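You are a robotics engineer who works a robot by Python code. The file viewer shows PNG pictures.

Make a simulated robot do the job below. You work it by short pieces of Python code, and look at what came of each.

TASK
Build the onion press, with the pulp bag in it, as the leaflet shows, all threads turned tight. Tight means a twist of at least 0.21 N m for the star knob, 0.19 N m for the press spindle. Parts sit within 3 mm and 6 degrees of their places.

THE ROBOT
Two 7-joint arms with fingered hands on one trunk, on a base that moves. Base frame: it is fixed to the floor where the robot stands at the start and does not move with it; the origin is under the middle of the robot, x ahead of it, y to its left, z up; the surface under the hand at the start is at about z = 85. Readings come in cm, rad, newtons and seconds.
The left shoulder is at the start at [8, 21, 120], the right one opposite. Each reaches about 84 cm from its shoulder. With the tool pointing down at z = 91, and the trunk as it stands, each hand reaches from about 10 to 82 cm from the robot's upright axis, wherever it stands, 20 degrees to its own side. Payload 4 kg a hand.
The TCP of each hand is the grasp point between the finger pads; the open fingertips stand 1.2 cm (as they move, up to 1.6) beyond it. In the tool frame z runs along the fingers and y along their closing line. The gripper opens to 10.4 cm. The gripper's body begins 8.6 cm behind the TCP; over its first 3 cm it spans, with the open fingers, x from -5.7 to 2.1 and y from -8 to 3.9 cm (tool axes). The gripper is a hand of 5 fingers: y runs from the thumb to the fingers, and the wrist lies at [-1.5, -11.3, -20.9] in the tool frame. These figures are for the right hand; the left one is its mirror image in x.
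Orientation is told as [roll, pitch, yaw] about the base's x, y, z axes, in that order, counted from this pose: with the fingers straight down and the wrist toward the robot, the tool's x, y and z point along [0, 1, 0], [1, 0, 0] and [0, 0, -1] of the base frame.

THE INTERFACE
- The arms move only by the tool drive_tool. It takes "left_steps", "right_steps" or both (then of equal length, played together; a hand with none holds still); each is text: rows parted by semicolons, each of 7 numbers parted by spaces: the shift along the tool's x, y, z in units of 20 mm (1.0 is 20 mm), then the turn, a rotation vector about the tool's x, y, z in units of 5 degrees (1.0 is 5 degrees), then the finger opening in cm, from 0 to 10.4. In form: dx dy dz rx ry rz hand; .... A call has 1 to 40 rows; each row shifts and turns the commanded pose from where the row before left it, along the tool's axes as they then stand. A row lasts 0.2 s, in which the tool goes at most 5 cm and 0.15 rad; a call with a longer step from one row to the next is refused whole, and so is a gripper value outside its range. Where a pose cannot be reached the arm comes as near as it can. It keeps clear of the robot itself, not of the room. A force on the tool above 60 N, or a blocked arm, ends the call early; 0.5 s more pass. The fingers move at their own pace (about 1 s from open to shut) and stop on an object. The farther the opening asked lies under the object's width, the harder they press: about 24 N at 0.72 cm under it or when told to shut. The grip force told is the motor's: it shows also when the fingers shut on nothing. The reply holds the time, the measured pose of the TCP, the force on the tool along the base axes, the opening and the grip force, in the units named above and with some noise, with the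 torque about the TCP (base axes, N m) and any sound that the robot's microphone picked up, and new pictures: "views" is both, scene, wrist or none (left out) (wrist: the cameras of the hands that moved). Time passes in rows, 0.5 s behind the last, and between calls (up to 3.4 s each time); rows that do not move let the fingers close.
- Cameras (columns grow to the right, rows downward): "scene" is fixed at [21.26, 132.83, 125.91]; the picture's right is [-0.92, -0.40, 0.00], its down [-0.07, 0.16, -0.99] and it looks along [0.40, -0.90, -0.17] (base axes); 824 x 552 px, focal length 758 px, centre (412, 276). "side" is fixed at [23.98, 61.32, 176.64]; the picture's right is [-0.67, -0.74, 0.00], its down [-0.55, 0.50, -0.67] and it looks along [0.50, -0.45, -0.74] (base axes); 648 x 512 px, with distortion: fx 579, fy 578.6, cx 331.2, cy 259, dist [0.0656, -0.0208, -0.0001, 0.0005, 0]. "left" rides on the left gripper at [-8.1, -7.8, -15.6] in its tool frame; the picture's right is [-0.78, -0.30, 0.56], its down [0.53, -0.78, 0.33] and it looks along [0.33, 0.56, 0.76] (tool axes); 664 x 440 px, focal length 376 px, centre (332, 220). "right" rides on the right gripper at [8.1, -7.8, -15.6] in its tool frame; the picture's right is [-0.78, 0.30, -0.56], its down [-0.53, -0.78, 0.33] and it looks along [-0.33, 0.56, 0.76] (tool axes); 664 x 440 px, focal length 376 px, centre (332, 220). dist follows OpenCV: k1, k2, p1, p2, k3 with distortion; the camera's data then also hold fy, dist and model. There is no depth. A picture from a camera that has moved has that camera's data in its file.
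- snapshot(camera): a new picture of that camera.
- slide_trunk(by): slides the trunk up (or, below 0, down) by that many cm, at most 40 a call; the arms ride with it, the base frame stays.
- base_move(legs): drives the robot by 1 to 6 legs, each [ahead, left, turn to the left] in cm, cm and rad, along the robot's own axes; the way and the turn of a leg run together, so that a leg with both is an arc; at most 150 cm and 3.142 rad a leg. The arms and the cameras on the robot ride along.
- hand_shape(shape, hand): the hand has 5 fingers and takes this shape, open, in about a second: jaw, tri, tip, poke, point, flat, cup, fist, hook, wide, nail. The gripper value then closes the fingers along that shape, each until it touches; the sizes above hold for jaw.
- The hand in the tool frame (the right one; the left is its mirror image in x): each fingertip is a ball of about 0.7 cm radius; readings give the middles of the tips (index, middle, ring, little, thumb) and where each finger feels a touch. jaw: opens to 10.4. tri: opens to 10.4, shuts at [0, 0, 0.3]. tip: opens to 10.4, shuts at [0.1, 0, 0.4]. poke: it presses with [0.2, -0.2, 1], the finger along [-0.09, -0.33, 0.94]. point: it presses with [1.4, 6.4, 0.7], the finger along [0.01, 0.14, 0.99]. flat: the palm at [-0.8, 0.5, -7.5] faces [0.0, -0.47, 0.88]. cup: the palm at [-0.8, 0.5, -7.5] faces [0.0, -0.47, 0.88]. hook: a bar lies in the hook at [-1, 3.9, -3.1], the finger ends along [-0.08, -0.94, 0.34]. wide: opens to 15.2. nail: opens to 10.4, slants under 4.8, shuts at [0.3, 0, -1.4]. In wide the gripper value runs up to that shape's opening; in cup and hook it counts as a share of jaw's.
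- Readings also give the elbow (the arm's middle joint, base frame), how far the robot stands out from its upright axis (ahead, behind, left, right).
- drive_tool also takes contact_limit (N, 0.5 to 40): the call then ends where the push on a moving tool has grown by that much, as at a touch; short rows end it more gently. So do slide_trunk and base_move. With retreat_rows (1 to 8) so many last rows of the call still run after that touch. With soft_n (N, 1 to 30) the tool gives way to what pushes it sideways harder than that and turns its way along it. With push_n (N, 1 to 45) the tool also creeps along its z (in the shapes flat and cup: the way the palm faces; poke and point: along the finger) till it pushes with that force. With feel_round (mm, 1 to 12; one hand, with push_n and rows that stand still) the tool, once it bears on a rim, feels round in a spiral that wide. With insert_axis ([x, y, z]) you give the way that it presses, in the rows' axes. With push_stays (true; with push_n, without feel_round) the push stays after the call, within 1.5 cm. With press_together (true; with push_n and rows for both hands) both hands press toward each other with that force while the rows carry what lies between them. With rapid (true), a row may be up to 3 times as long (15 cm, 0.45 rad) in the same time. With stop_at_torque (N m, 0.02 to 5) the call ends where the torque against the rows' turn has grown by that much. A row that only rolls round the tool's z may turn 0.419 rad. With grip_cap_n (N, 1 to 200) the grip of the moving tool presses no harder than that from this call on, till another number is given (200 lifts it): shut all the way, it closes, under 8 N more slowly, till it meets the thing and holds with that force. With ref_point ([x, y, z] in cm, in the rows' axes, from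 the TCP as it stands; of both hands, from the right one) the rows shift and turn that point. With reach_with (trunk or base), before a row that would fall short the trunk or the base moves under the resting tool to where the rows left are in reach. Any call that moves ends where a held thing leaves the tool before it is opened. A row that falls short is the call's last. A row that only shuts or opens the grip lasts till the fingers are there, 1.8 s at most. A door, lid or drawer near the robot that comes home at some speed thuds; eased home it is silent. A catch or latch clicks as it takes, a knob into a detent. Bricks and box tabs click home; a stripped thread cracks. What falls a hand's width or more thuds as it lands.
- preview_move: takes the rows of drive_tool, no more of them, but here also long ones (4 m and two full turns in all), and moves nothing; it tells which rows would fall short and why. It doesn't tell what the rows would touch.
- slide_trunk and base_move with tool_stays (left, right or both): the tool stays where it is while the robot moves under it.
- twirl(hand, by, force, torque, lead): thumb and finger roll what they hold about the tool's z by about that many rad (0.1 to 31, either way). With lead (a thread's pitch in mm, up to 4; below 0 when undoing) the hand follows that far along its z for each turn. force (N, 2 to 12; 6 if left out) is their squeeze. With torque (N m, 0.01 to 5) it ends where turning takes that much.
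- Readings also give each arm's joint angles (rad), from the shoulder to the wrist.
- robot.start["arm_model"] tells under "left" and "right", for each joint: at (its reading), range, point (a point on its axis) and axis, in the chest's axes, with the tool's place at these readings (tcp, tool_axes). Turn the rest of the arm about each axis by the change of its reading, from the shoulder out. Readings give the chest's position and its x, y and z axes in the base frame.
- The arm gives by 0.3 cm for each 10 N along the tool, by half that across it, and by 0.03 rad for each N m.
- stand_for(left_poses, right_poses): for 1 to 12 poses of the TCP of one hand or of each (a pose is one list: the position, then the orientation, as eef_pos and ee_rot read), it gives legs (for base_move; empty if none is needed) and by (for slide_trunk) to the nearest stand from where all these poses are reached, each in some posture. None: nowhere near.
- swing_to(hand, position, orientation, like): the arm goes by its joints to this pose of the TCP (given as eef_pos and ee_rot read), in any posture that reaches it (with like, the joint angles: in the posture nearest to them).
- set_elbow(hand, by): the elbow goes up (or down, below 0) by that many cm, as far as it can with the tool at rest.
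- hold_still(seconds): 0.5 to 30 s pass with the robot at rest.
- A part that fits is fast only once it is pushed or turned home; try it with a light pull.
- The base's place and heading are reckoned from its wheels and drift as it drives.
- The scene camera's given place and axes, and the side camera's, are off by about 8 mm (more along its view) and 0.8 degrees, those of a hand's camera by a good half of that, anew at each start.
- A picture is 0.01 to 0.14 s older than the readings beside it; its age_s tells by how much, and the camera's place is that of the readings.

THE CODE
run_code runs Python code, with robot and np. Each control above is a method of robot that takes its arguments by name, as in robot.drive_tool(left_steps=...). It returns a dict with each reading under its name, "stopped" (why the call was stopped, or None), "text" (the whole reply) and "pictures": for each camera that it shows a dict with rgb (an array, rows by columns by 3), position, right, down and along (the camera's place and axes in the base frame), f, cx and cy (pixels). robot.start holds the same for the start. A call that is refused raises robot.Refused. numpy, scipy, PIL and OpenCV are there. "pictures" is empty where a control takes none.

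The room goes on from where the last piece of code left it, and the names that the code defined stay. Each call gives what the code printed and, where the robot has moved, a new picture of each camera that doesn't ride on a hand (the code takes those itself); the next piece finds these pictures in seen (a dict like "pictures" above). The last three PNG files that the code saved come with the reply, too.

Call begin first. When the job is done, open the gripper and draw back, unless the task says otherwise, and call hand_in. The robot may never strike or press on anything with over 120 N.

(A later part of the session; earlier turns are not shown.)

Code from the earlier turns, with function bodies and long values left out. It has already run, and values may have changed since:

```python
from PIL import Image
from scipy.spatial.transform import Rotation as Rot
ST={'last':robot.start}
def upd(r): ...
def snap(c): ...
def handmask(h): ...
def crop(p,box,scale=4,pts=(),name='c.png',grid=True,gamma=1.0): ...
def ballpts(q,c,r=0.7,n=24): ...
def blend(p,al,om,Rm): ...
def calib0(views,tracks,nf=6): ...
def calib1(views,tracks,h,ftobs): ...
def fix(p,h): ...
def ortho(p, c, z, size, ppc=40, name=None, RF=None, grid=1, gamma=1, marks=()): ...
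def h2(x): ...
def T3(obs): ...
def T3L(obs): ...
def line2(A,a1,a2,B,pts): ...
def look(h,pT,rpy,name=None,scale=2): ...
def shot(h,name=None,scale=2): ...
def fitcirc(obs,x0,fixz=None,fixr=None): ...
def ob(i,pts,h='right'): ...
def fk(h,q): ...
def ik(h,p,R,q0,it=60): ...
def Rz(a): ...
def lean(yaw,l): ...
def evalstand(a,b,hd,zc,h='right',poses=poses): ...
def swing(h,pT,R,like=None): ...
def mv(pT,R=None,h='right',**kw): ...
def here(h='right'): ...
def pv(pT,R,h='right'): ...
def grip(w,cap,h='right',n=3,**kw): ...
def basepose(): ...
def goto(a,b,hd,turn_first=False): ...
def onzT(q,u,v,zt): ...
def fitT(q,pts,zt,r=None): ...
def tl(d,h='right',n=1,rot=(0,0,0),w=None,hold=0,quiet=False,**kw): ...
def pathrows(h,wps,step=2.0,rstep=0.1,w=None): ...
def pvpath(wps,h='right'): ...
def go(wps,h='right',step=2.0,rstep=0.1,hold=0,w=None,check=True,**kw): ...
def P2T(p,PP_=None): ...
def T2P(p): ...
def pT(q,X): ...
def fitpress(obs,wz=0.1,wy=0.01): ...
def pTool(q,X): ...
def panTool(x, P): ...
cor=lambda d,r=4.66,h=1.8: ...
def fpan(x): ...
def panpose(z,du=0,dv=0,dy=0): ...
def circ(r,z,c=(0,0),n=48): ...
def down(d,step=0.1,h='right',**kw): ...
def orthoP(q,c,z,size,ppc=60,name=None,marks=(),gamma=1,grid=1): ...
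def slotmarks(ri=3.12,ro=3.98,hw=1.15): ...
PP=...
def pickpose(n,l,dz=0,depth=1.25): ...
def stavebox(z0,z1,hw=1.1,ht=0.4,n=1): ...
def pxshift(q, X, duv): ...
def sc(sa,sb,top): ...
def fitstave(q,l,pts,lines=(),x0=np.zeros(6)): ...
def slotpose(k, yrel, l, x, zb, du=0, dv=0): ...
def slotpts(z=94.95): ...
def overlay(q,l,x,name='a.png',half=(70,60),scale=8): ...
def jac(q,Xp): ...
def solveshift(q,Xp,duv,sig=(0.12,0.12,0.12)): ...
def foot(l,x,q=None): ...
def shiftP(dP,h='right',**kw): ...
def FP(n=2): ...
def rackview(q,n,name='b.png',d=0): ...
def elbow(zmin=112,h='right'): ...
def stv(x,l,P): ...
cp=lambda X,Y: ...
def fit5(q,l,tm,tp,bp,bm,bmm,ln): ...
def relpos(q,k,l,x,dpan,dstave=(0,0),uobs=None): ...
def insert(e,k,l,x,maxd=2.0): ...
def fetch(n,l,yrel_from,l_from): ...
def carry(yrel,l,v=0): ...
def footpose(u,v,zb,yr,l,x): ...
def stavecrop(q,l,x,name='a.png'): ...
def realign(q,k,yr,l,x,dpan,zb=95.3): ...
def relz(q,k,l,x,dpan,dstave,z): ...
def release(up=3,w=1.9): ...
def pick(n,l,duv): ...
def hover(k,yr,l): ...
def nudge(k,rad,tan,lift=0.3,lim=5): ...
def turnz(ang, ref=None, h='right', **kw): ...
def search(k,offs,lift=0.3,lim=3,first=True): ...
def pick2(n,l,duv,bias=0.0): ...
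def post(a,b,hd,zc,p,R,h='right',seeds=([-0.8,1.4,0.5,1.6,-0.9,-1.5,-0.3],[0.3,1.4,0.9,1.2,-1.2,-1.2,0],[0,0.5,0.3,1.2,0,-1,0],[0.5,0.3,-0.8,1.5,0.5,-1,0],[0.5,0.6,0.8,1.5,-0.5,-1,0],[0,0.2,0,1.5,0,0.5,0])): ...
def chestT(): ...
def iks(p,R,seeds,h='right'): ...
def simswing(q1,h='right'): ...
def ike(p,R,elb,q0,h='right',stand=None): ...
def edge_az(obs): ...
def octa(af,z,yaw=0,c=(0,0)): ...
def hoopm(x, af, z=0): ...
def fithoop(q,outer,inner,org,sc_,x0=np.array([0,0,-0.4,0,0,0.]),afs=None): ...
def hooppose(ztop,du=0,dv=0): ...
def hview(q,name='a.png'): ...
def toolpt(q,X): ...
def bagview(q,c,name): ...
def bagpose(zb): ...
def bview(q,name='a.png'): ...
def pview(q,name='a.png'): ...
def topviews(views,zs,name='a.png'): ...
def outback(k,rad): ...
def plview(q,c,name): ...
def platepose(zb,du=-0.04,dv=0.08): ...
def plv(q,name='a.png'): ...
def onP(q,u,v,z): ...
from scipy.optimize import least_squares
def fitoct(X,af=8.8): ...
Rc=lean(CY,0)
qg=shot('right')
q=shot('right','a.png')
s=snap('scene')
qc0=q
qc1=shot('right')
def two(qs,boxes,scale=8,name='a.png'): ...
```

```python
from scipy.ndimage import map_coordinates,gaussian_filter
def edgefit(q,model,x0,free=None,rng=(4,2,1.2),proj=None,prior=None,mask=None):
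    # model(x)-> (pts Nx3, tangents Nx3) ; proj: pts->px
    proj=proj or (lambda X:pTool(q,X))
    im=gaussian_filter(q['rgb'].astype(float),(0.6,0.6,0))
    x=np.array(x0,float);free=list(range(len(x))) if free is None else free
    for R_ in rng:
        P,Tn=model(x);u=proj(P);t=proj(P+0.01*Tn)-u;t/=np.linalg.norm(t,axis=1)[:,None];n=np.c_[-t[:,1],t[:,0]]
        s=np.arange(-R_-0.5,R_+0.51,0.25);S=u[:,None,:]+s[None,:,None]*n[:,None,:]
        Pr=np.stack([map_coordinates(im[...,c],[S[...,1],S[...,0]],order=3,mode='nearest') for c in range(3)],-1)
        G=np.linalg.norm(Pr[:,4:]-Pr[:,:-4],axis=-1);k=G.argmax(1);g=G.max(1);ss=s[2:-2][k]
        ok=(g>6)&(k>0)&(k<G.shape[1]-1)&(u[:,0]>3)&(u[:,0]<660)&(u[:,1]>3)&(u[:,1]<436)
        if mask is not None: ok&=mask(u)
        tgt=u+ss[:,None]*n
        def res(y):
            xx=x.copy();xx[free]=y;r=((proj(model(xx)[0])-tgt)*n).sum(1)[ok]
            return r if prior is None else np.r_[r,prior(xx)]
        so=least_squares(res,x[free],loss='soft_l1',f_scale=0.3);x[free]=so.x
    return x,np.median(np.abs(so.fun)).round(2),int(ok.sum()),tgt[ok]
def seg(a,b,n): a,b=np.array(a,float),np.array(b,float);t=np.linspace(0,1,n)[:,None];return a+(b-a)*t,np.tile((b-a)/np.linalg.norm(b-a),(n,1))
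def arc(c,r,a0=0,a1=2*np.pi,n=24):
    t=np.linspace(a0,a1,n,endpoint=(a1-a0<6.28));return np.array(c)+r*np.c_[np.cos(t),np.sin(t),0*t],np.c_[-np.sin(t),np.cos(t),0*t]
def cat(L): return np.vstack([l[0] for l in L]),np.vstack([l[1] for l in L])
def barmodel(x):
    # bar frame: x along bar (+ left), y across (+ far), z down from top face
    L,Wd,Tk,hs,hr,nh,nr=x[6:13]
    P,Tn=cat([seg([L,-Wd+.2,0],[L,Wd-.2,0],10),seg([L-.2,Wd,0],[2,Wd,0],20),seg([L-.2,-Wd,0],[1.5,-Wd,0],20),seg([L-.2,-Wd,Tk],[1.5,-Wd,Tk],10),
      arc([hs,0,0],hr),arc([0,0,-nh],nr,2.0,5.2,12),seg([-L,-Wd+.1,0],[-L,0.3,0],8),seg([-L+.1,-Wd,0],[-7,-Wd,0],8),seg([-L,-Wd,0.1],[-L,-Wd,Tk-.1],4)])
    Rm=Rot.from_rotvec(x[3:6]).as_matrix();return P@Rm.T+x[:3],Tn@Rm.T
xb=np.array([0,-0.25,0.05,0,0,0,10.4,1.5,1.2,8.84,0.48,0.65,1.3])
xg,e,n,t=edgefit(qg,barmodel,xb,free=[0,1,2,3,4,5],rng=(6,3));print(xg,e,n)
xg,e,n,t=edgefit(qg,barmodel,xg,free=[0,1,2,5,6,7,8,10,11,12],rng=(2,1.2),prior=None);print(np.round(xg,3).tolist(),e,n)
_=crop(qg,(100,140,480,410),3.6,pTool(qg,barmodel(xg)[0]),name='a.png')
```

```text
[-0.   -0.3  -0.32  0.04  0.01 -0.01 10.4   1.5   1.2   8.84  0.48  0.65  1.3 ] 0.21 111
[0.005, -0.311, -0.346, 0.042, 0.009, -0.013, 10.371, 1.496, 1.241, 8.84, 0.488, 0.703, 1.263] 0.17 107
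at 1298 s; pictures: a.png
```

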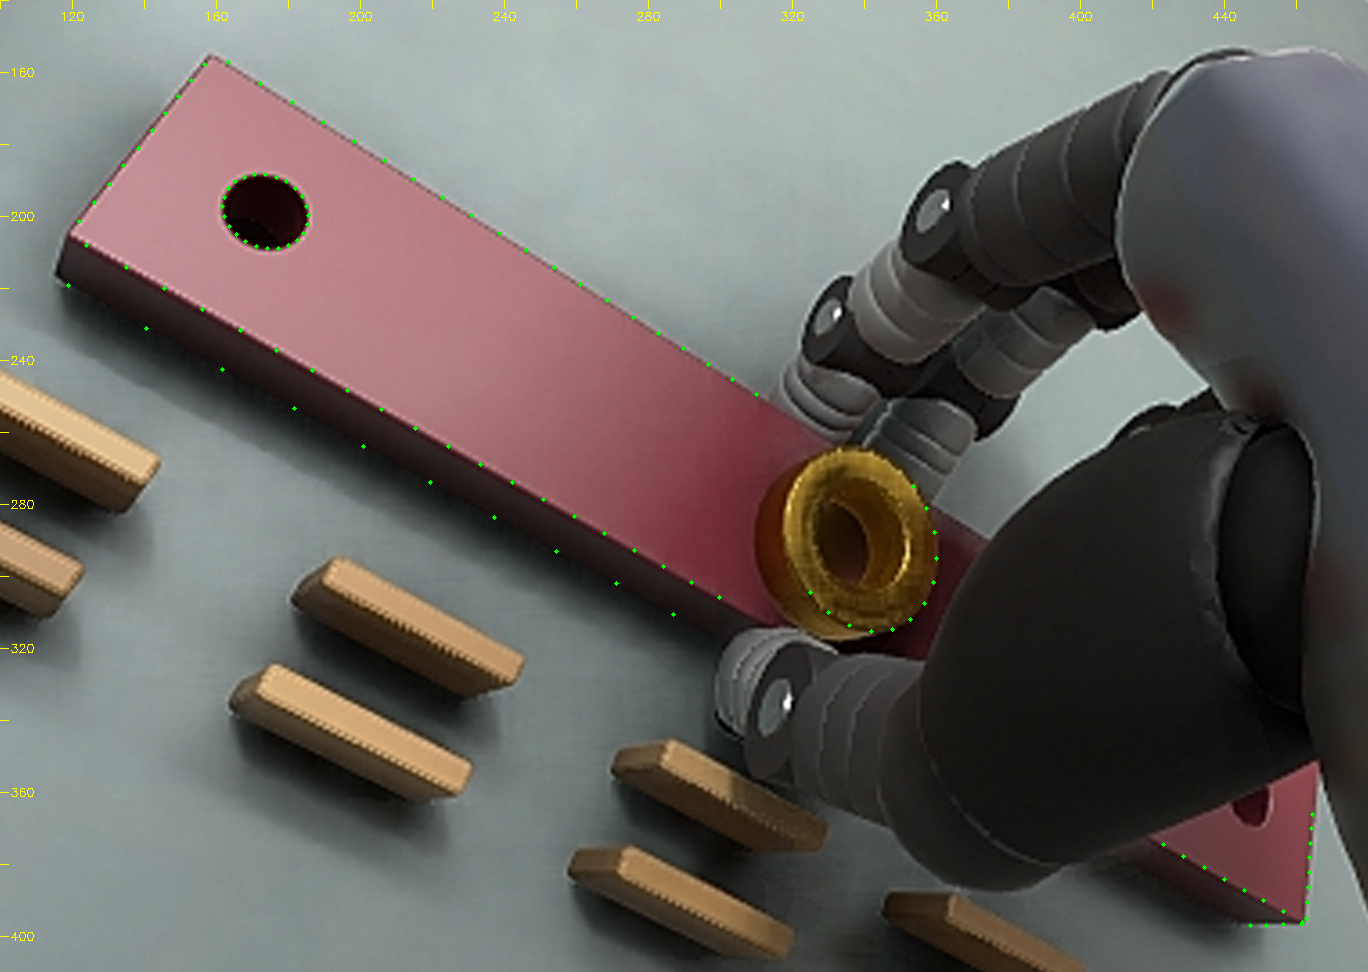

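```python
def barfit(q,x0,rng=(5,3,1.5)):
    x,e,n,t=edgefit(q,barmodel,x0,free=[0,1,2,3,4,5],rng=rng);print('bar',np.round(x[:3],3).tolist(),np.round(x[3:6],4).tolist(),e,n);return x
x=barfit(qg,xg);x=barfit(qc0,x);x=barfit(qc1,x)
for k in range(3):
    upd(robot.hold_still(seconds=6));q=shot('right');x=barfit(q,x)
print(ST['last']['right_fingertips'],ST['last'].get('right_touch'),ST['last']['right_width'])
```

```text
bar [0.007, -0.306, -0.337] [0.0355, 0.0072, -0.012] 0.23 110
bar [0.016, -0.254, -0.263] [0.0502, 0.0129, -0.0376] 0.18 115
bar [0.01, -0.289, -0.262] [0.046, 0.0165, -0.0245] 0.22 114
bar [0.072, -0.311, -0.254] [0.0358, 0.0143, -0.0134] 0.2 115
bar [0.072, -0.311, -0.253] [0.0347, 0.0143, -0.0134] 0.23 115
bar [0.018, -0.275, -0.256] [0.0425, 0.0103, -0.0127] 0.23 113
[[0.74, 1.64, 0.43], [-0.77, 1.77, 0.42], [-2.52, -0.38, -6.49], [-3.77, -0.53, -7.17], [0.02, -2.19, 0.3]] [[0.84, 1.26, 0.43], [-0.76, 1.31, 0.41], None, None, [0.03, -1.72, 0.31]] 2.04
at 1318 s; pictures: scene, side
```

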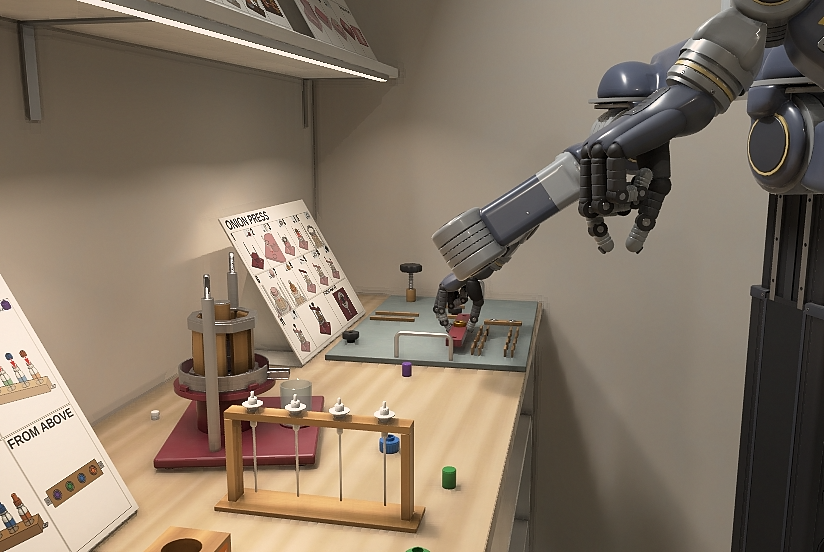

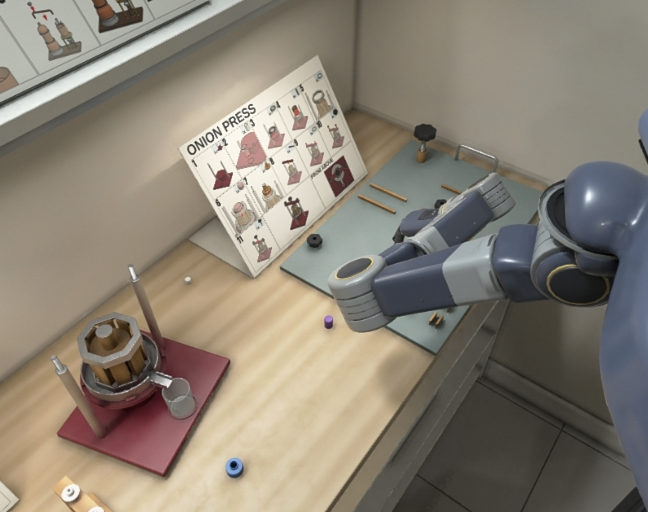

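```python
xbar=x
Rb=lean(PP[2],0)
r=go([(np.array([70.5,-19.5,94.5]),Rc),(np.array([73,0,97.]),lean(0.15,0)),(np.array([76,15,104.]),Rb)],step=1.0,rstep=0.03,hold=2)
q=shot('right');xbar=barfit(q,xbar)
print(ST['last']['right_elbow'],ST['last']['right_joint angles'])
print(pvpath([(P2T([-12,-4,112]),Rb),(P2T([0,0.,112]),Rb),(P2T([0,0.,107.3]),Rb)],'right'))
```

```text
every row is in reach
right pos [ 71.06  30.31 103.72] rot [-0.008, -0.007, 0.489] F [0.6, -0.1, -4.9] T [0.0, -0.01, 0.02] w 1.96 g 20.1 stop None
   > right_touch: [[0.95, 1.43, 0.54], [-0.89, 1.33, 0.25], -, -, [0.03, -1.67, 0.25]]
   > right joints allow a turn about the tool's z of: [3.316, -2.443]
bar [0.037, -0.216, -0.151] [0.066, 0.0039, 0.0097] 0.2 113
[34.3, 36.19, 121.47] [-1.066, 1.436, 1.527, 2.065, -0.963, -1.251, -0.927]
every row is in reach
True
at 1329 s; pictures: scene, side
```

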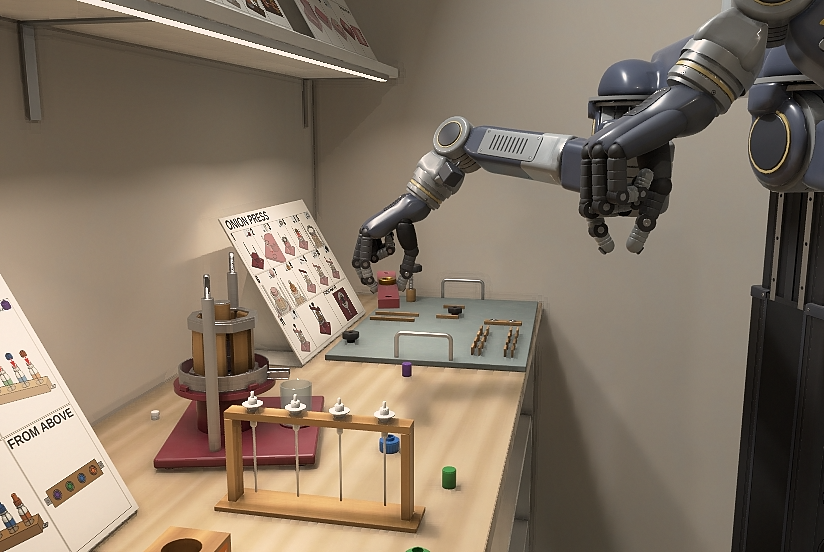

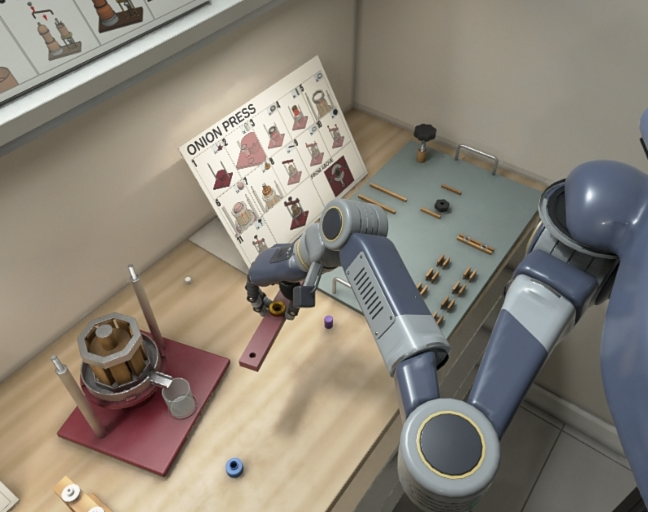

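```python
grip(0,24,n=3)
q=shot('right');xbar=barfit(q,xbar)
upd(robot.hold_still(seconds=3))
q=shot('right');xbar=barfit(q,xbar)
print(ST['last']['right_fingertips'],ST['last'].get('right_touch'),ST['last']['right_width'])
_=crop(q,(100,140,480,410),3.6,pTool(q,barmodel(xbar)[0]),name='a.png')
s=snap('scene'); _=crop(s,(340,230,440,320),9,name='c.png',gamma=0.8)
```

```text
right pos [ 71.05  30.31 103.72] rot [-0.007, -0.009, 0.489] F [-0.2, 0.1, -4.8] T [-0.03, 0.01, 0.02] w 1.97 g 24.0 stop None
   > right_touch: [[0.91, 1.28, 0.45], [-0.9, 1.33, 0.41], -, -, [-0.05, -1.63, 0.35]]
   > right joints allow a turn about the tool's z of: [3.316, -2.443]
bar [0.007, -0.251, -0.163] [0.0573, 0.0199, -0.0227] 0.25 115
bar [0.043, -0.255, -0.155] [0.0536, 0.0189, -0.0039] 0.27 116
[[0.92, 1.69, 0.43], [-0.93, 1.65, 0.37], [-2.52, -0.38, -6.49], [-3.77, -0.53, -7.17], [0.11, -2.17, 0.37]] [[0.96, 1.27, 0.47], [-0.93, 1.28, 0.37], None, None, [0.11, -1.75, 0.27]] 1.93
at 1333 s; pictures: scene, side, a.png, c.png
```

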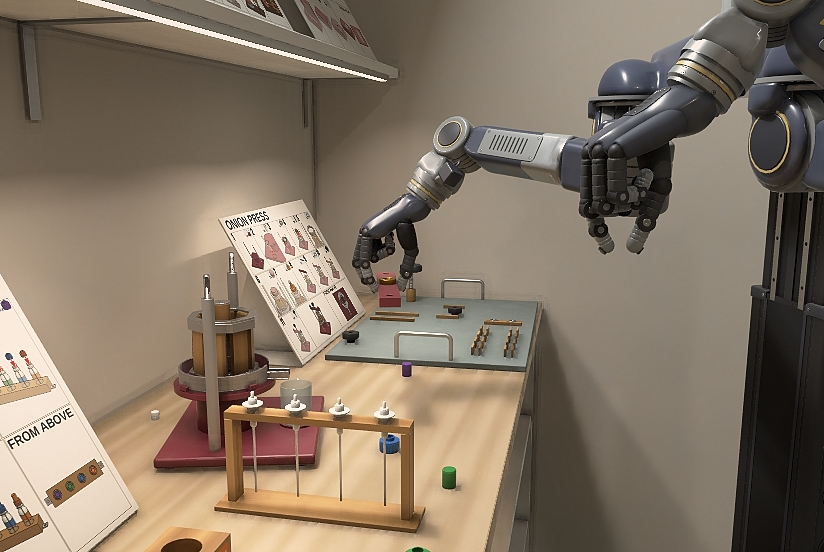

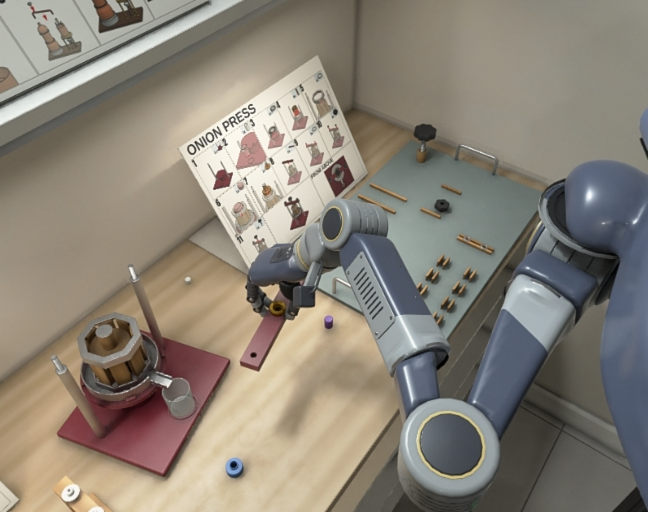

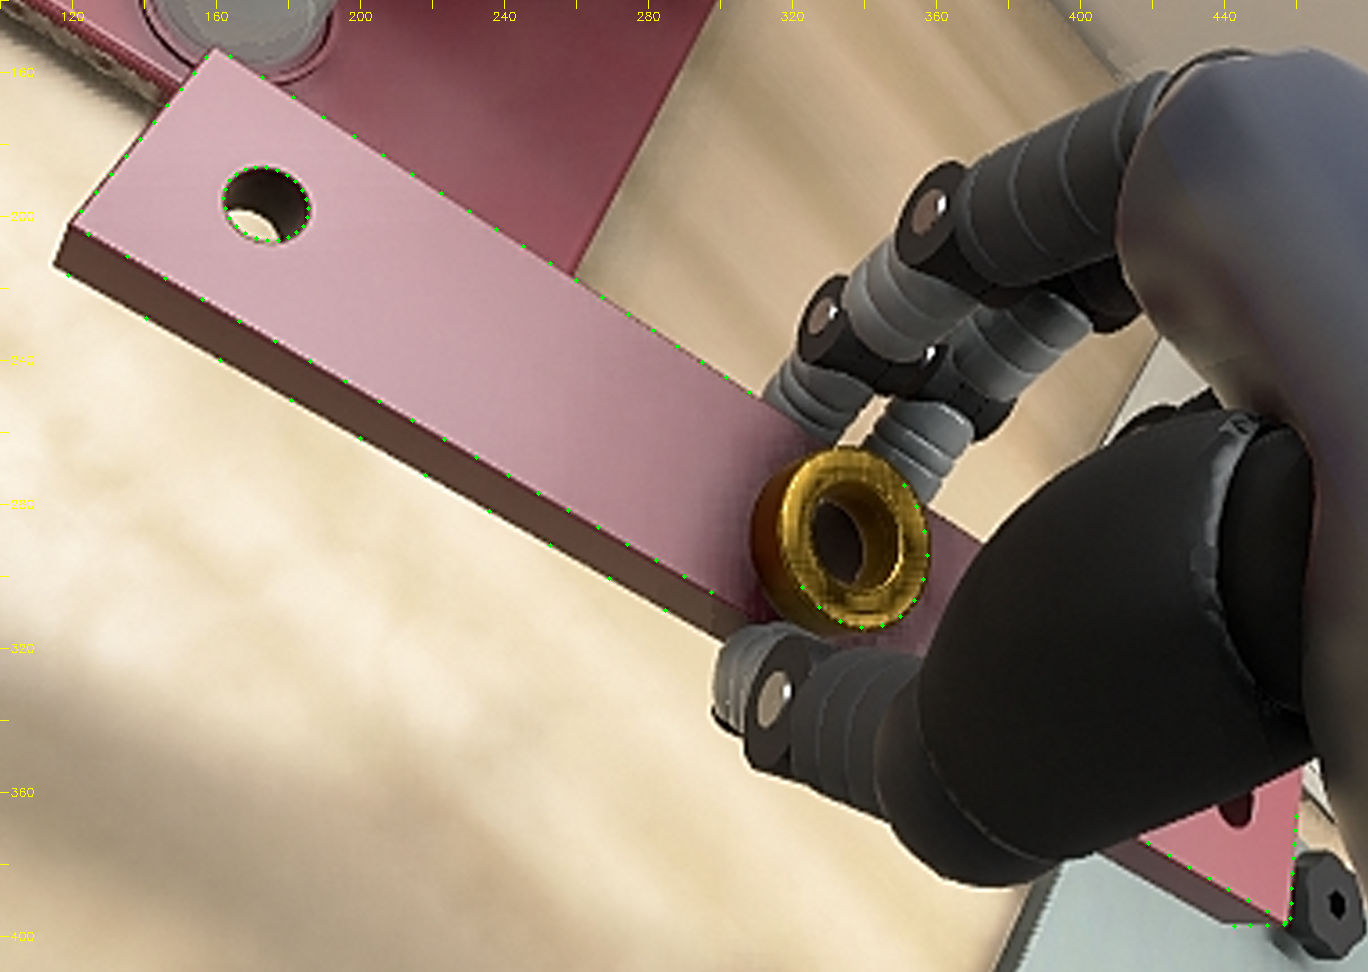

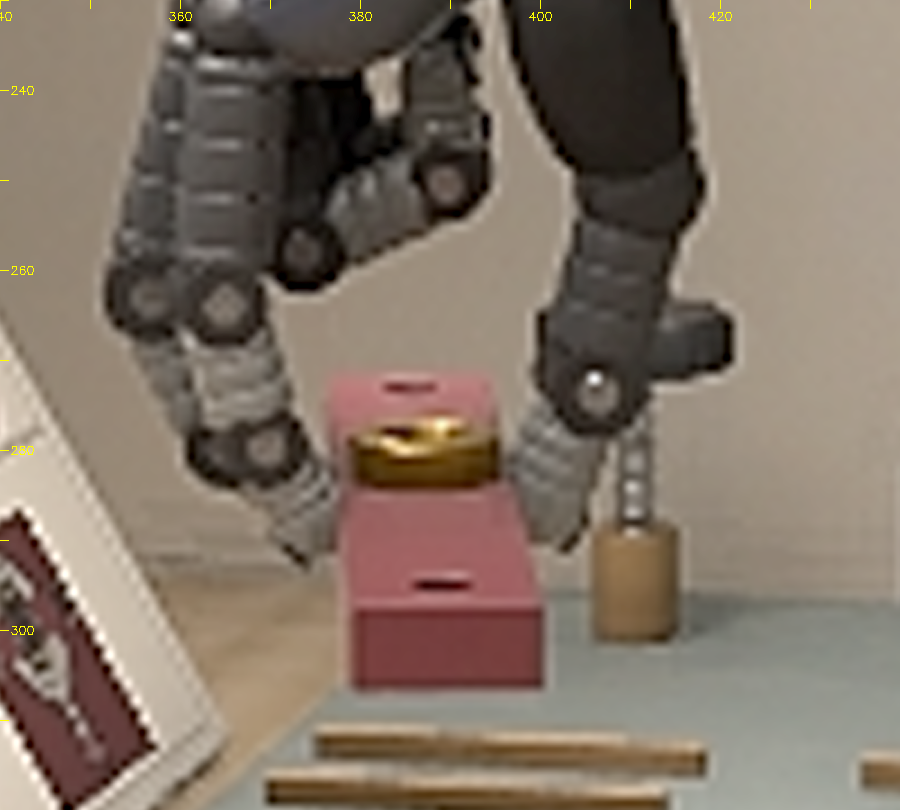

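```python
def barpose(zb,du=0,dv=0,dyaw=0):
    R=lean(PP[2]+dyaw,0);return P2T([du,dv,zb])-R@(xbar[:3]+[0,0,1.2]),R
r=go([(P2T([-17,-10,112.2]),Rb),(P2T([-8,-2,112.2]),Rb),barpose(111.0,-1.5,0)],step=1.0,rstep=0.03,hold=3)
q=shot('right');xbar=barfit(q,xbar)
def studs():
    return np.vstack([circ(r_,z_,(0,s*8.84),16) for s in(1,-1) for r_,z_ in((0.36,109.4),(0.7,106.45))])
_=crop(q,(100,140,480,420),3.6,np.vstack([pT(q,P2T(studs())),pT(q,P2T(octa(8.8,102.25)))]),name='a.png')
print(toolpt(q,xbar[:3]+[0,0,1.2]),ST['last']['right_elbow'])
```

```text
every row is in reach
right pos [ 83.81  51.3  111.95] rot [0.002, 0.003, 0.489] F [0.2, -0.3, -5.7] T [-0.01, -0.03, -0.01] w 1.93 g 23.8 stop None
   > right_touch: [[1.0, 1.29, 0.38], [-0.74, 1.38, 0.42], -, -, [0.02, -1.66, 0.32]]
   > right joints allow a turn about the tool's z of: [1.047, -1.222]
bar [0.113, -0.241, -0.19] [0.0401, 0.0032, -0.0222] 0.23 115
[ -1.62   0.02 110.87] [46.48, 36.31, 125.79]
at 1341 s; pictures: scene, side, a.png
```

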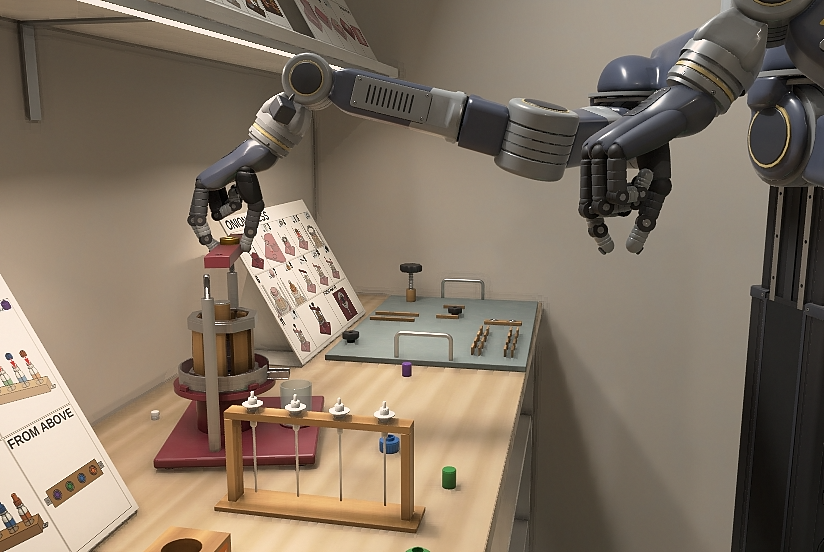

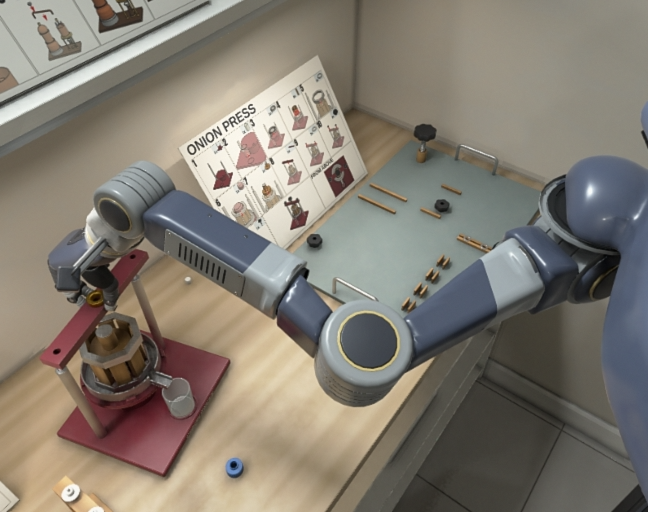

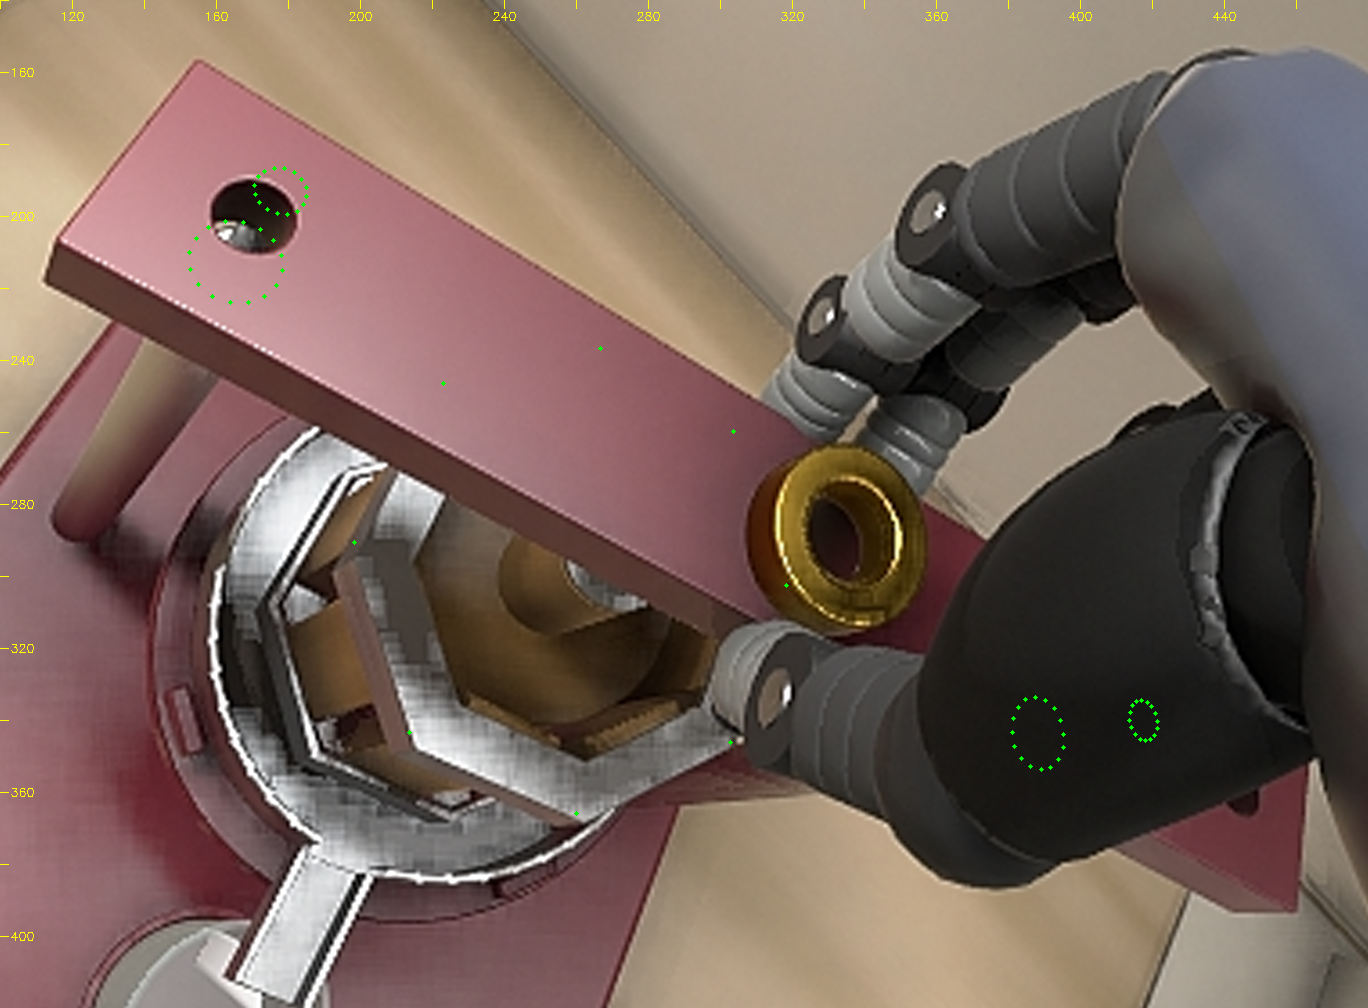

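```python
shiftP([3.8,0,0],n=8,quiet=True)
r=down(0.8,step=0.2,hold=3)
q=shot('right');xbar=barfit(q,xbar)
_=crop(q,(80,140,480,440),3.4,np.vstack([pT(q,P2T(studs())),pT(q,P2T(octa(8.8,102.25)))]),name='a.png')
print(toolpt(q,xbar[:3]+[0,0,1.2]),ST['last']['right_elbow'])
```

```text
right pos [ 87.18  53.16 111.28] rot [0.002, 0.003, 0.489] F [-0.1, 0.2, -5.6] T [-0.01, 0.0, 0.02] w 1.9 g 23.9 stop None
   > right_touch: [[1.0, 1.27, 0.42], [-0.77, 1.29, 0.43], -, -, [0.23, -1.64, 0.36]]
   > right joints allow a turn about the tool's z of: [0.698, -1.047]
bar [0.172, -0.243, -0.164] [0.0361, -0.0032, 0.0041] 0.22 112
[  2.23   0.19 110.2 ] [50.94, 35.11, 126.06]
at 1346 s; pictures: scene, side, a.png
```

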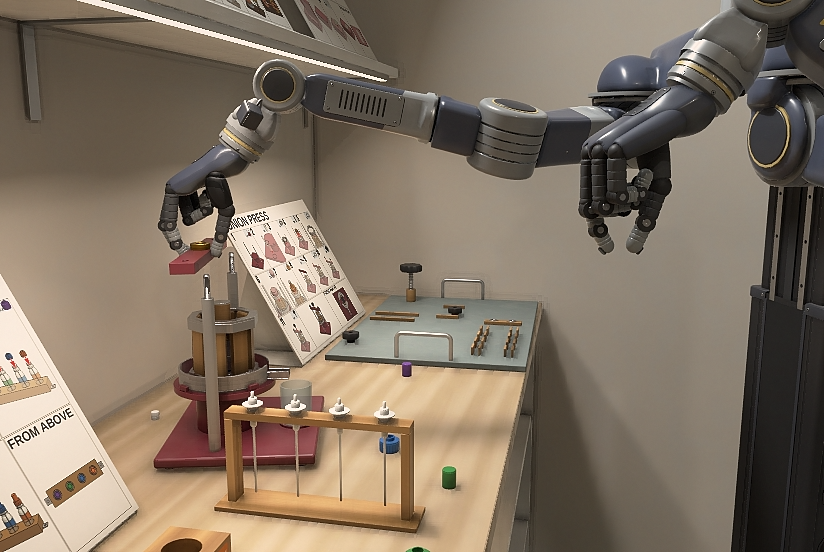

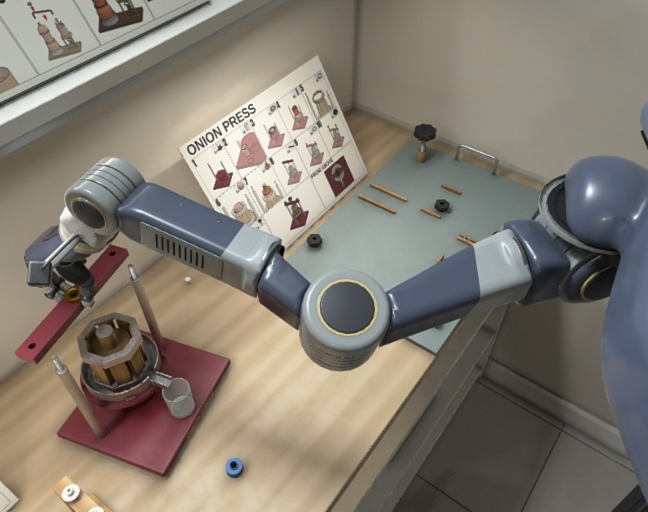

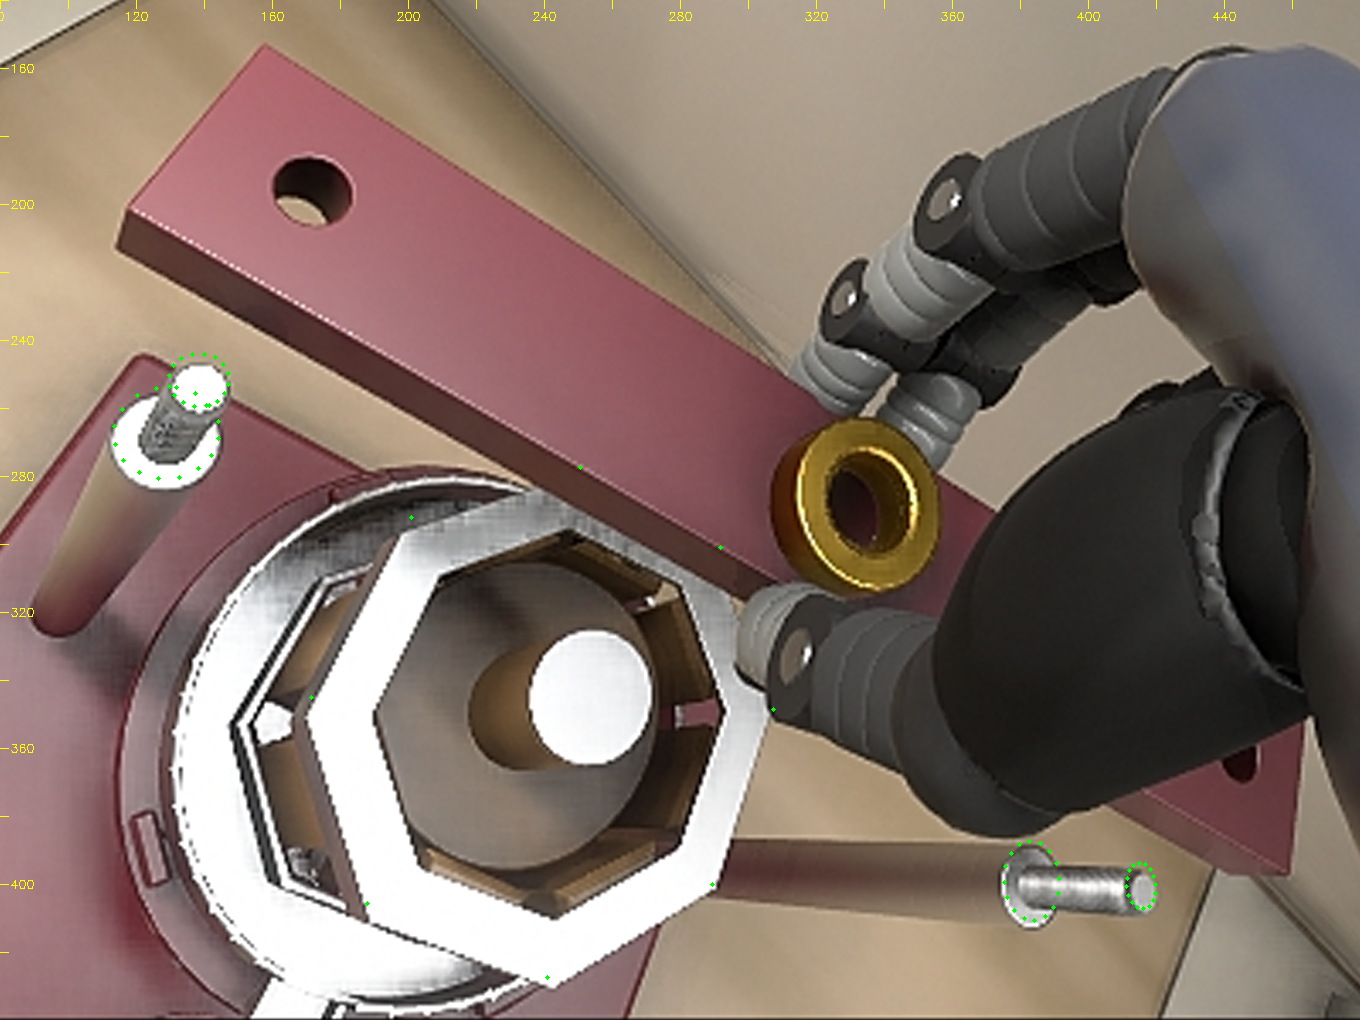

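```python
def studmodel(x):
    L=[]
    L+=[arc([0,8.84,109.4],x[4],n=16),arc([0,8.84,106.45],x[5],1.2,5.2,16),arc([0,-8.84,109.4],x[4],n=16),arc([0,-8.84,106.45],x[5],-0.5,3.6,14)]
    P,Tn=cat(L);Rm=Rz(x[3]);return P@Rm.T+x[:3],Tn@Rm.T
prj=lambda X:pT(q,P2T(X))
obs=np.array([(138.6,253.7),(129,269.7),(416,402),(383.3,400.7)]);X0=np.array([[0,8.84,109.4],[0,8.84,106.45],[0,-8.84,109.4],[0,-8.84,106.45]])
so=least_squares(lambda x:(prj(X0@Rz(x[3]).T+x[:3])-obs).ravel(),np.zeros(4));print(so.x.round(3).tolist(),so.fun)
xs,e,n,t=edgefit(q,studmodel,np.r_[so.x,0.33,0.8],proj=prj,rng=(1.5,1.0));print(xs.round(3).tolist(),e,n)
def holesP(q,x):
    Rm=Rot.from_rotvec(x[3:6]).as_matrix()
    return np.array([toolpt(q,Rm@[s*8.84,0,0]+x[:3]+[0,0,1.2]) for s in (1,-1)])
H=holesP(q,xbar);S=X0[[0,2]]@Rz(xs[3]).T+xs[:3];print(H,S,S-H)
ims=[crop(q,b,12,prj(studmodel(xs)[0]),name=None) for b in [(100,235,160,295),(370,375,430,435)]];Image.fromarray(np.hstack(ims)).save('a.png')
```

```text
[-0.09, -0.059, -0.019, 0.0] [-0.18  0.37  0.15 -0.43 -0.23  0.22  0.31 -0.22]
[-0.084, -0.069, -0.006, 0.0, 0.308, 0.742] 0.17 55
[[  2.24   9.03 110.19]
 [  2.22  -8.65 110.21]] [[ -0.08   8.77 109.39]
 [ -0.08  -8.91 109.39]] [[-2.32 -0.26 -0.79]
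 [-2.3  -0.26 -0.81]]
at 1346 s; pictures: a.png
```

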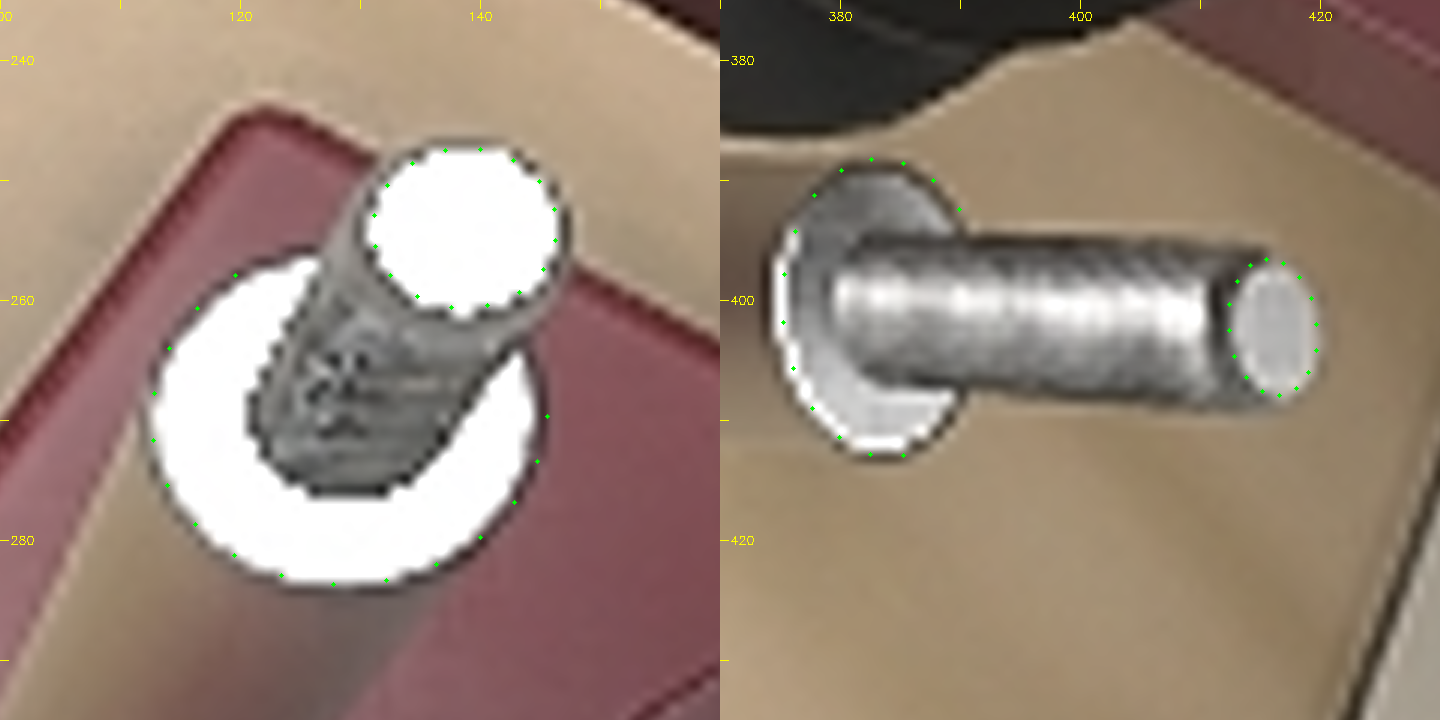

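```python
xref=xbar.copy();Sref=S.copy()
shiftP([-2.31,-0.26,-0.4],n=6,hold=3,quiet=True)
q=shot('right');xbar=barfit(q,xbar);H=holesP(q,xbar);print(S-H)
dx=xbar[:3]-xref[:3];dyaw=xbar[5]-xref[5];print(dx,dyaw)
if np.hypot(*dx[:2])>0.04 or abs(dyaw)>0.005:
    tl([-dx[0],-dx[1],0],rot=(0,0,-dyaw),n=1,hold=2,quiet=True)
r=down(1.2,step=0.08,contact_limit=3)
q=shot('right');xbar=barfit(q,xbar);H=holesP(q,xbar);print(S-H, ST['last']['right_mean force'], ST['last']['right_torque'])
_=crop(q,(80,140,480,440),3.4,name='a.png')
s=snap('scene'); _=crop(s,(170,220,280,320),9,name='c.png',gamma=0.8)
```

```text
bar [0.145, -0.261, -0.174] [0.0421, -0.002, -0.0047] 0.22 116
[[-0.05  0.06 -0.38]
 [-0.18  0.06 -0.38]]
[-0.03 -0.02 -0.01] -0.00885620597861437
right pos [ 85.3   52.01 109.7 ] rot [0.0, 0.005, 0.48] F [0.1, 0.2, -6.0] T [0.05, -0.01, -0.01] w 1.9 g 24.8 stop None
   > right_touch: [[1.11, 1.28, 0.33], [-0.79, 1.33, 0.4], -, -, [0.08, -1.72, 0.35]]
   > right joints allow a turn about the tool's z of: [0.873, -1.222]
bar [0.133, -0.261, -0.161] [0.0414, -0.0025, -0.0056] 0.24 113
[[-0.09 -0.06  0.79]
 [-0.08 -0.06  0.75]] [0.13, -0.11, -5.57] [0.02, -0.04, 0.01]
at 1353 s; pictures: scene, side, a.png, c.png
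```

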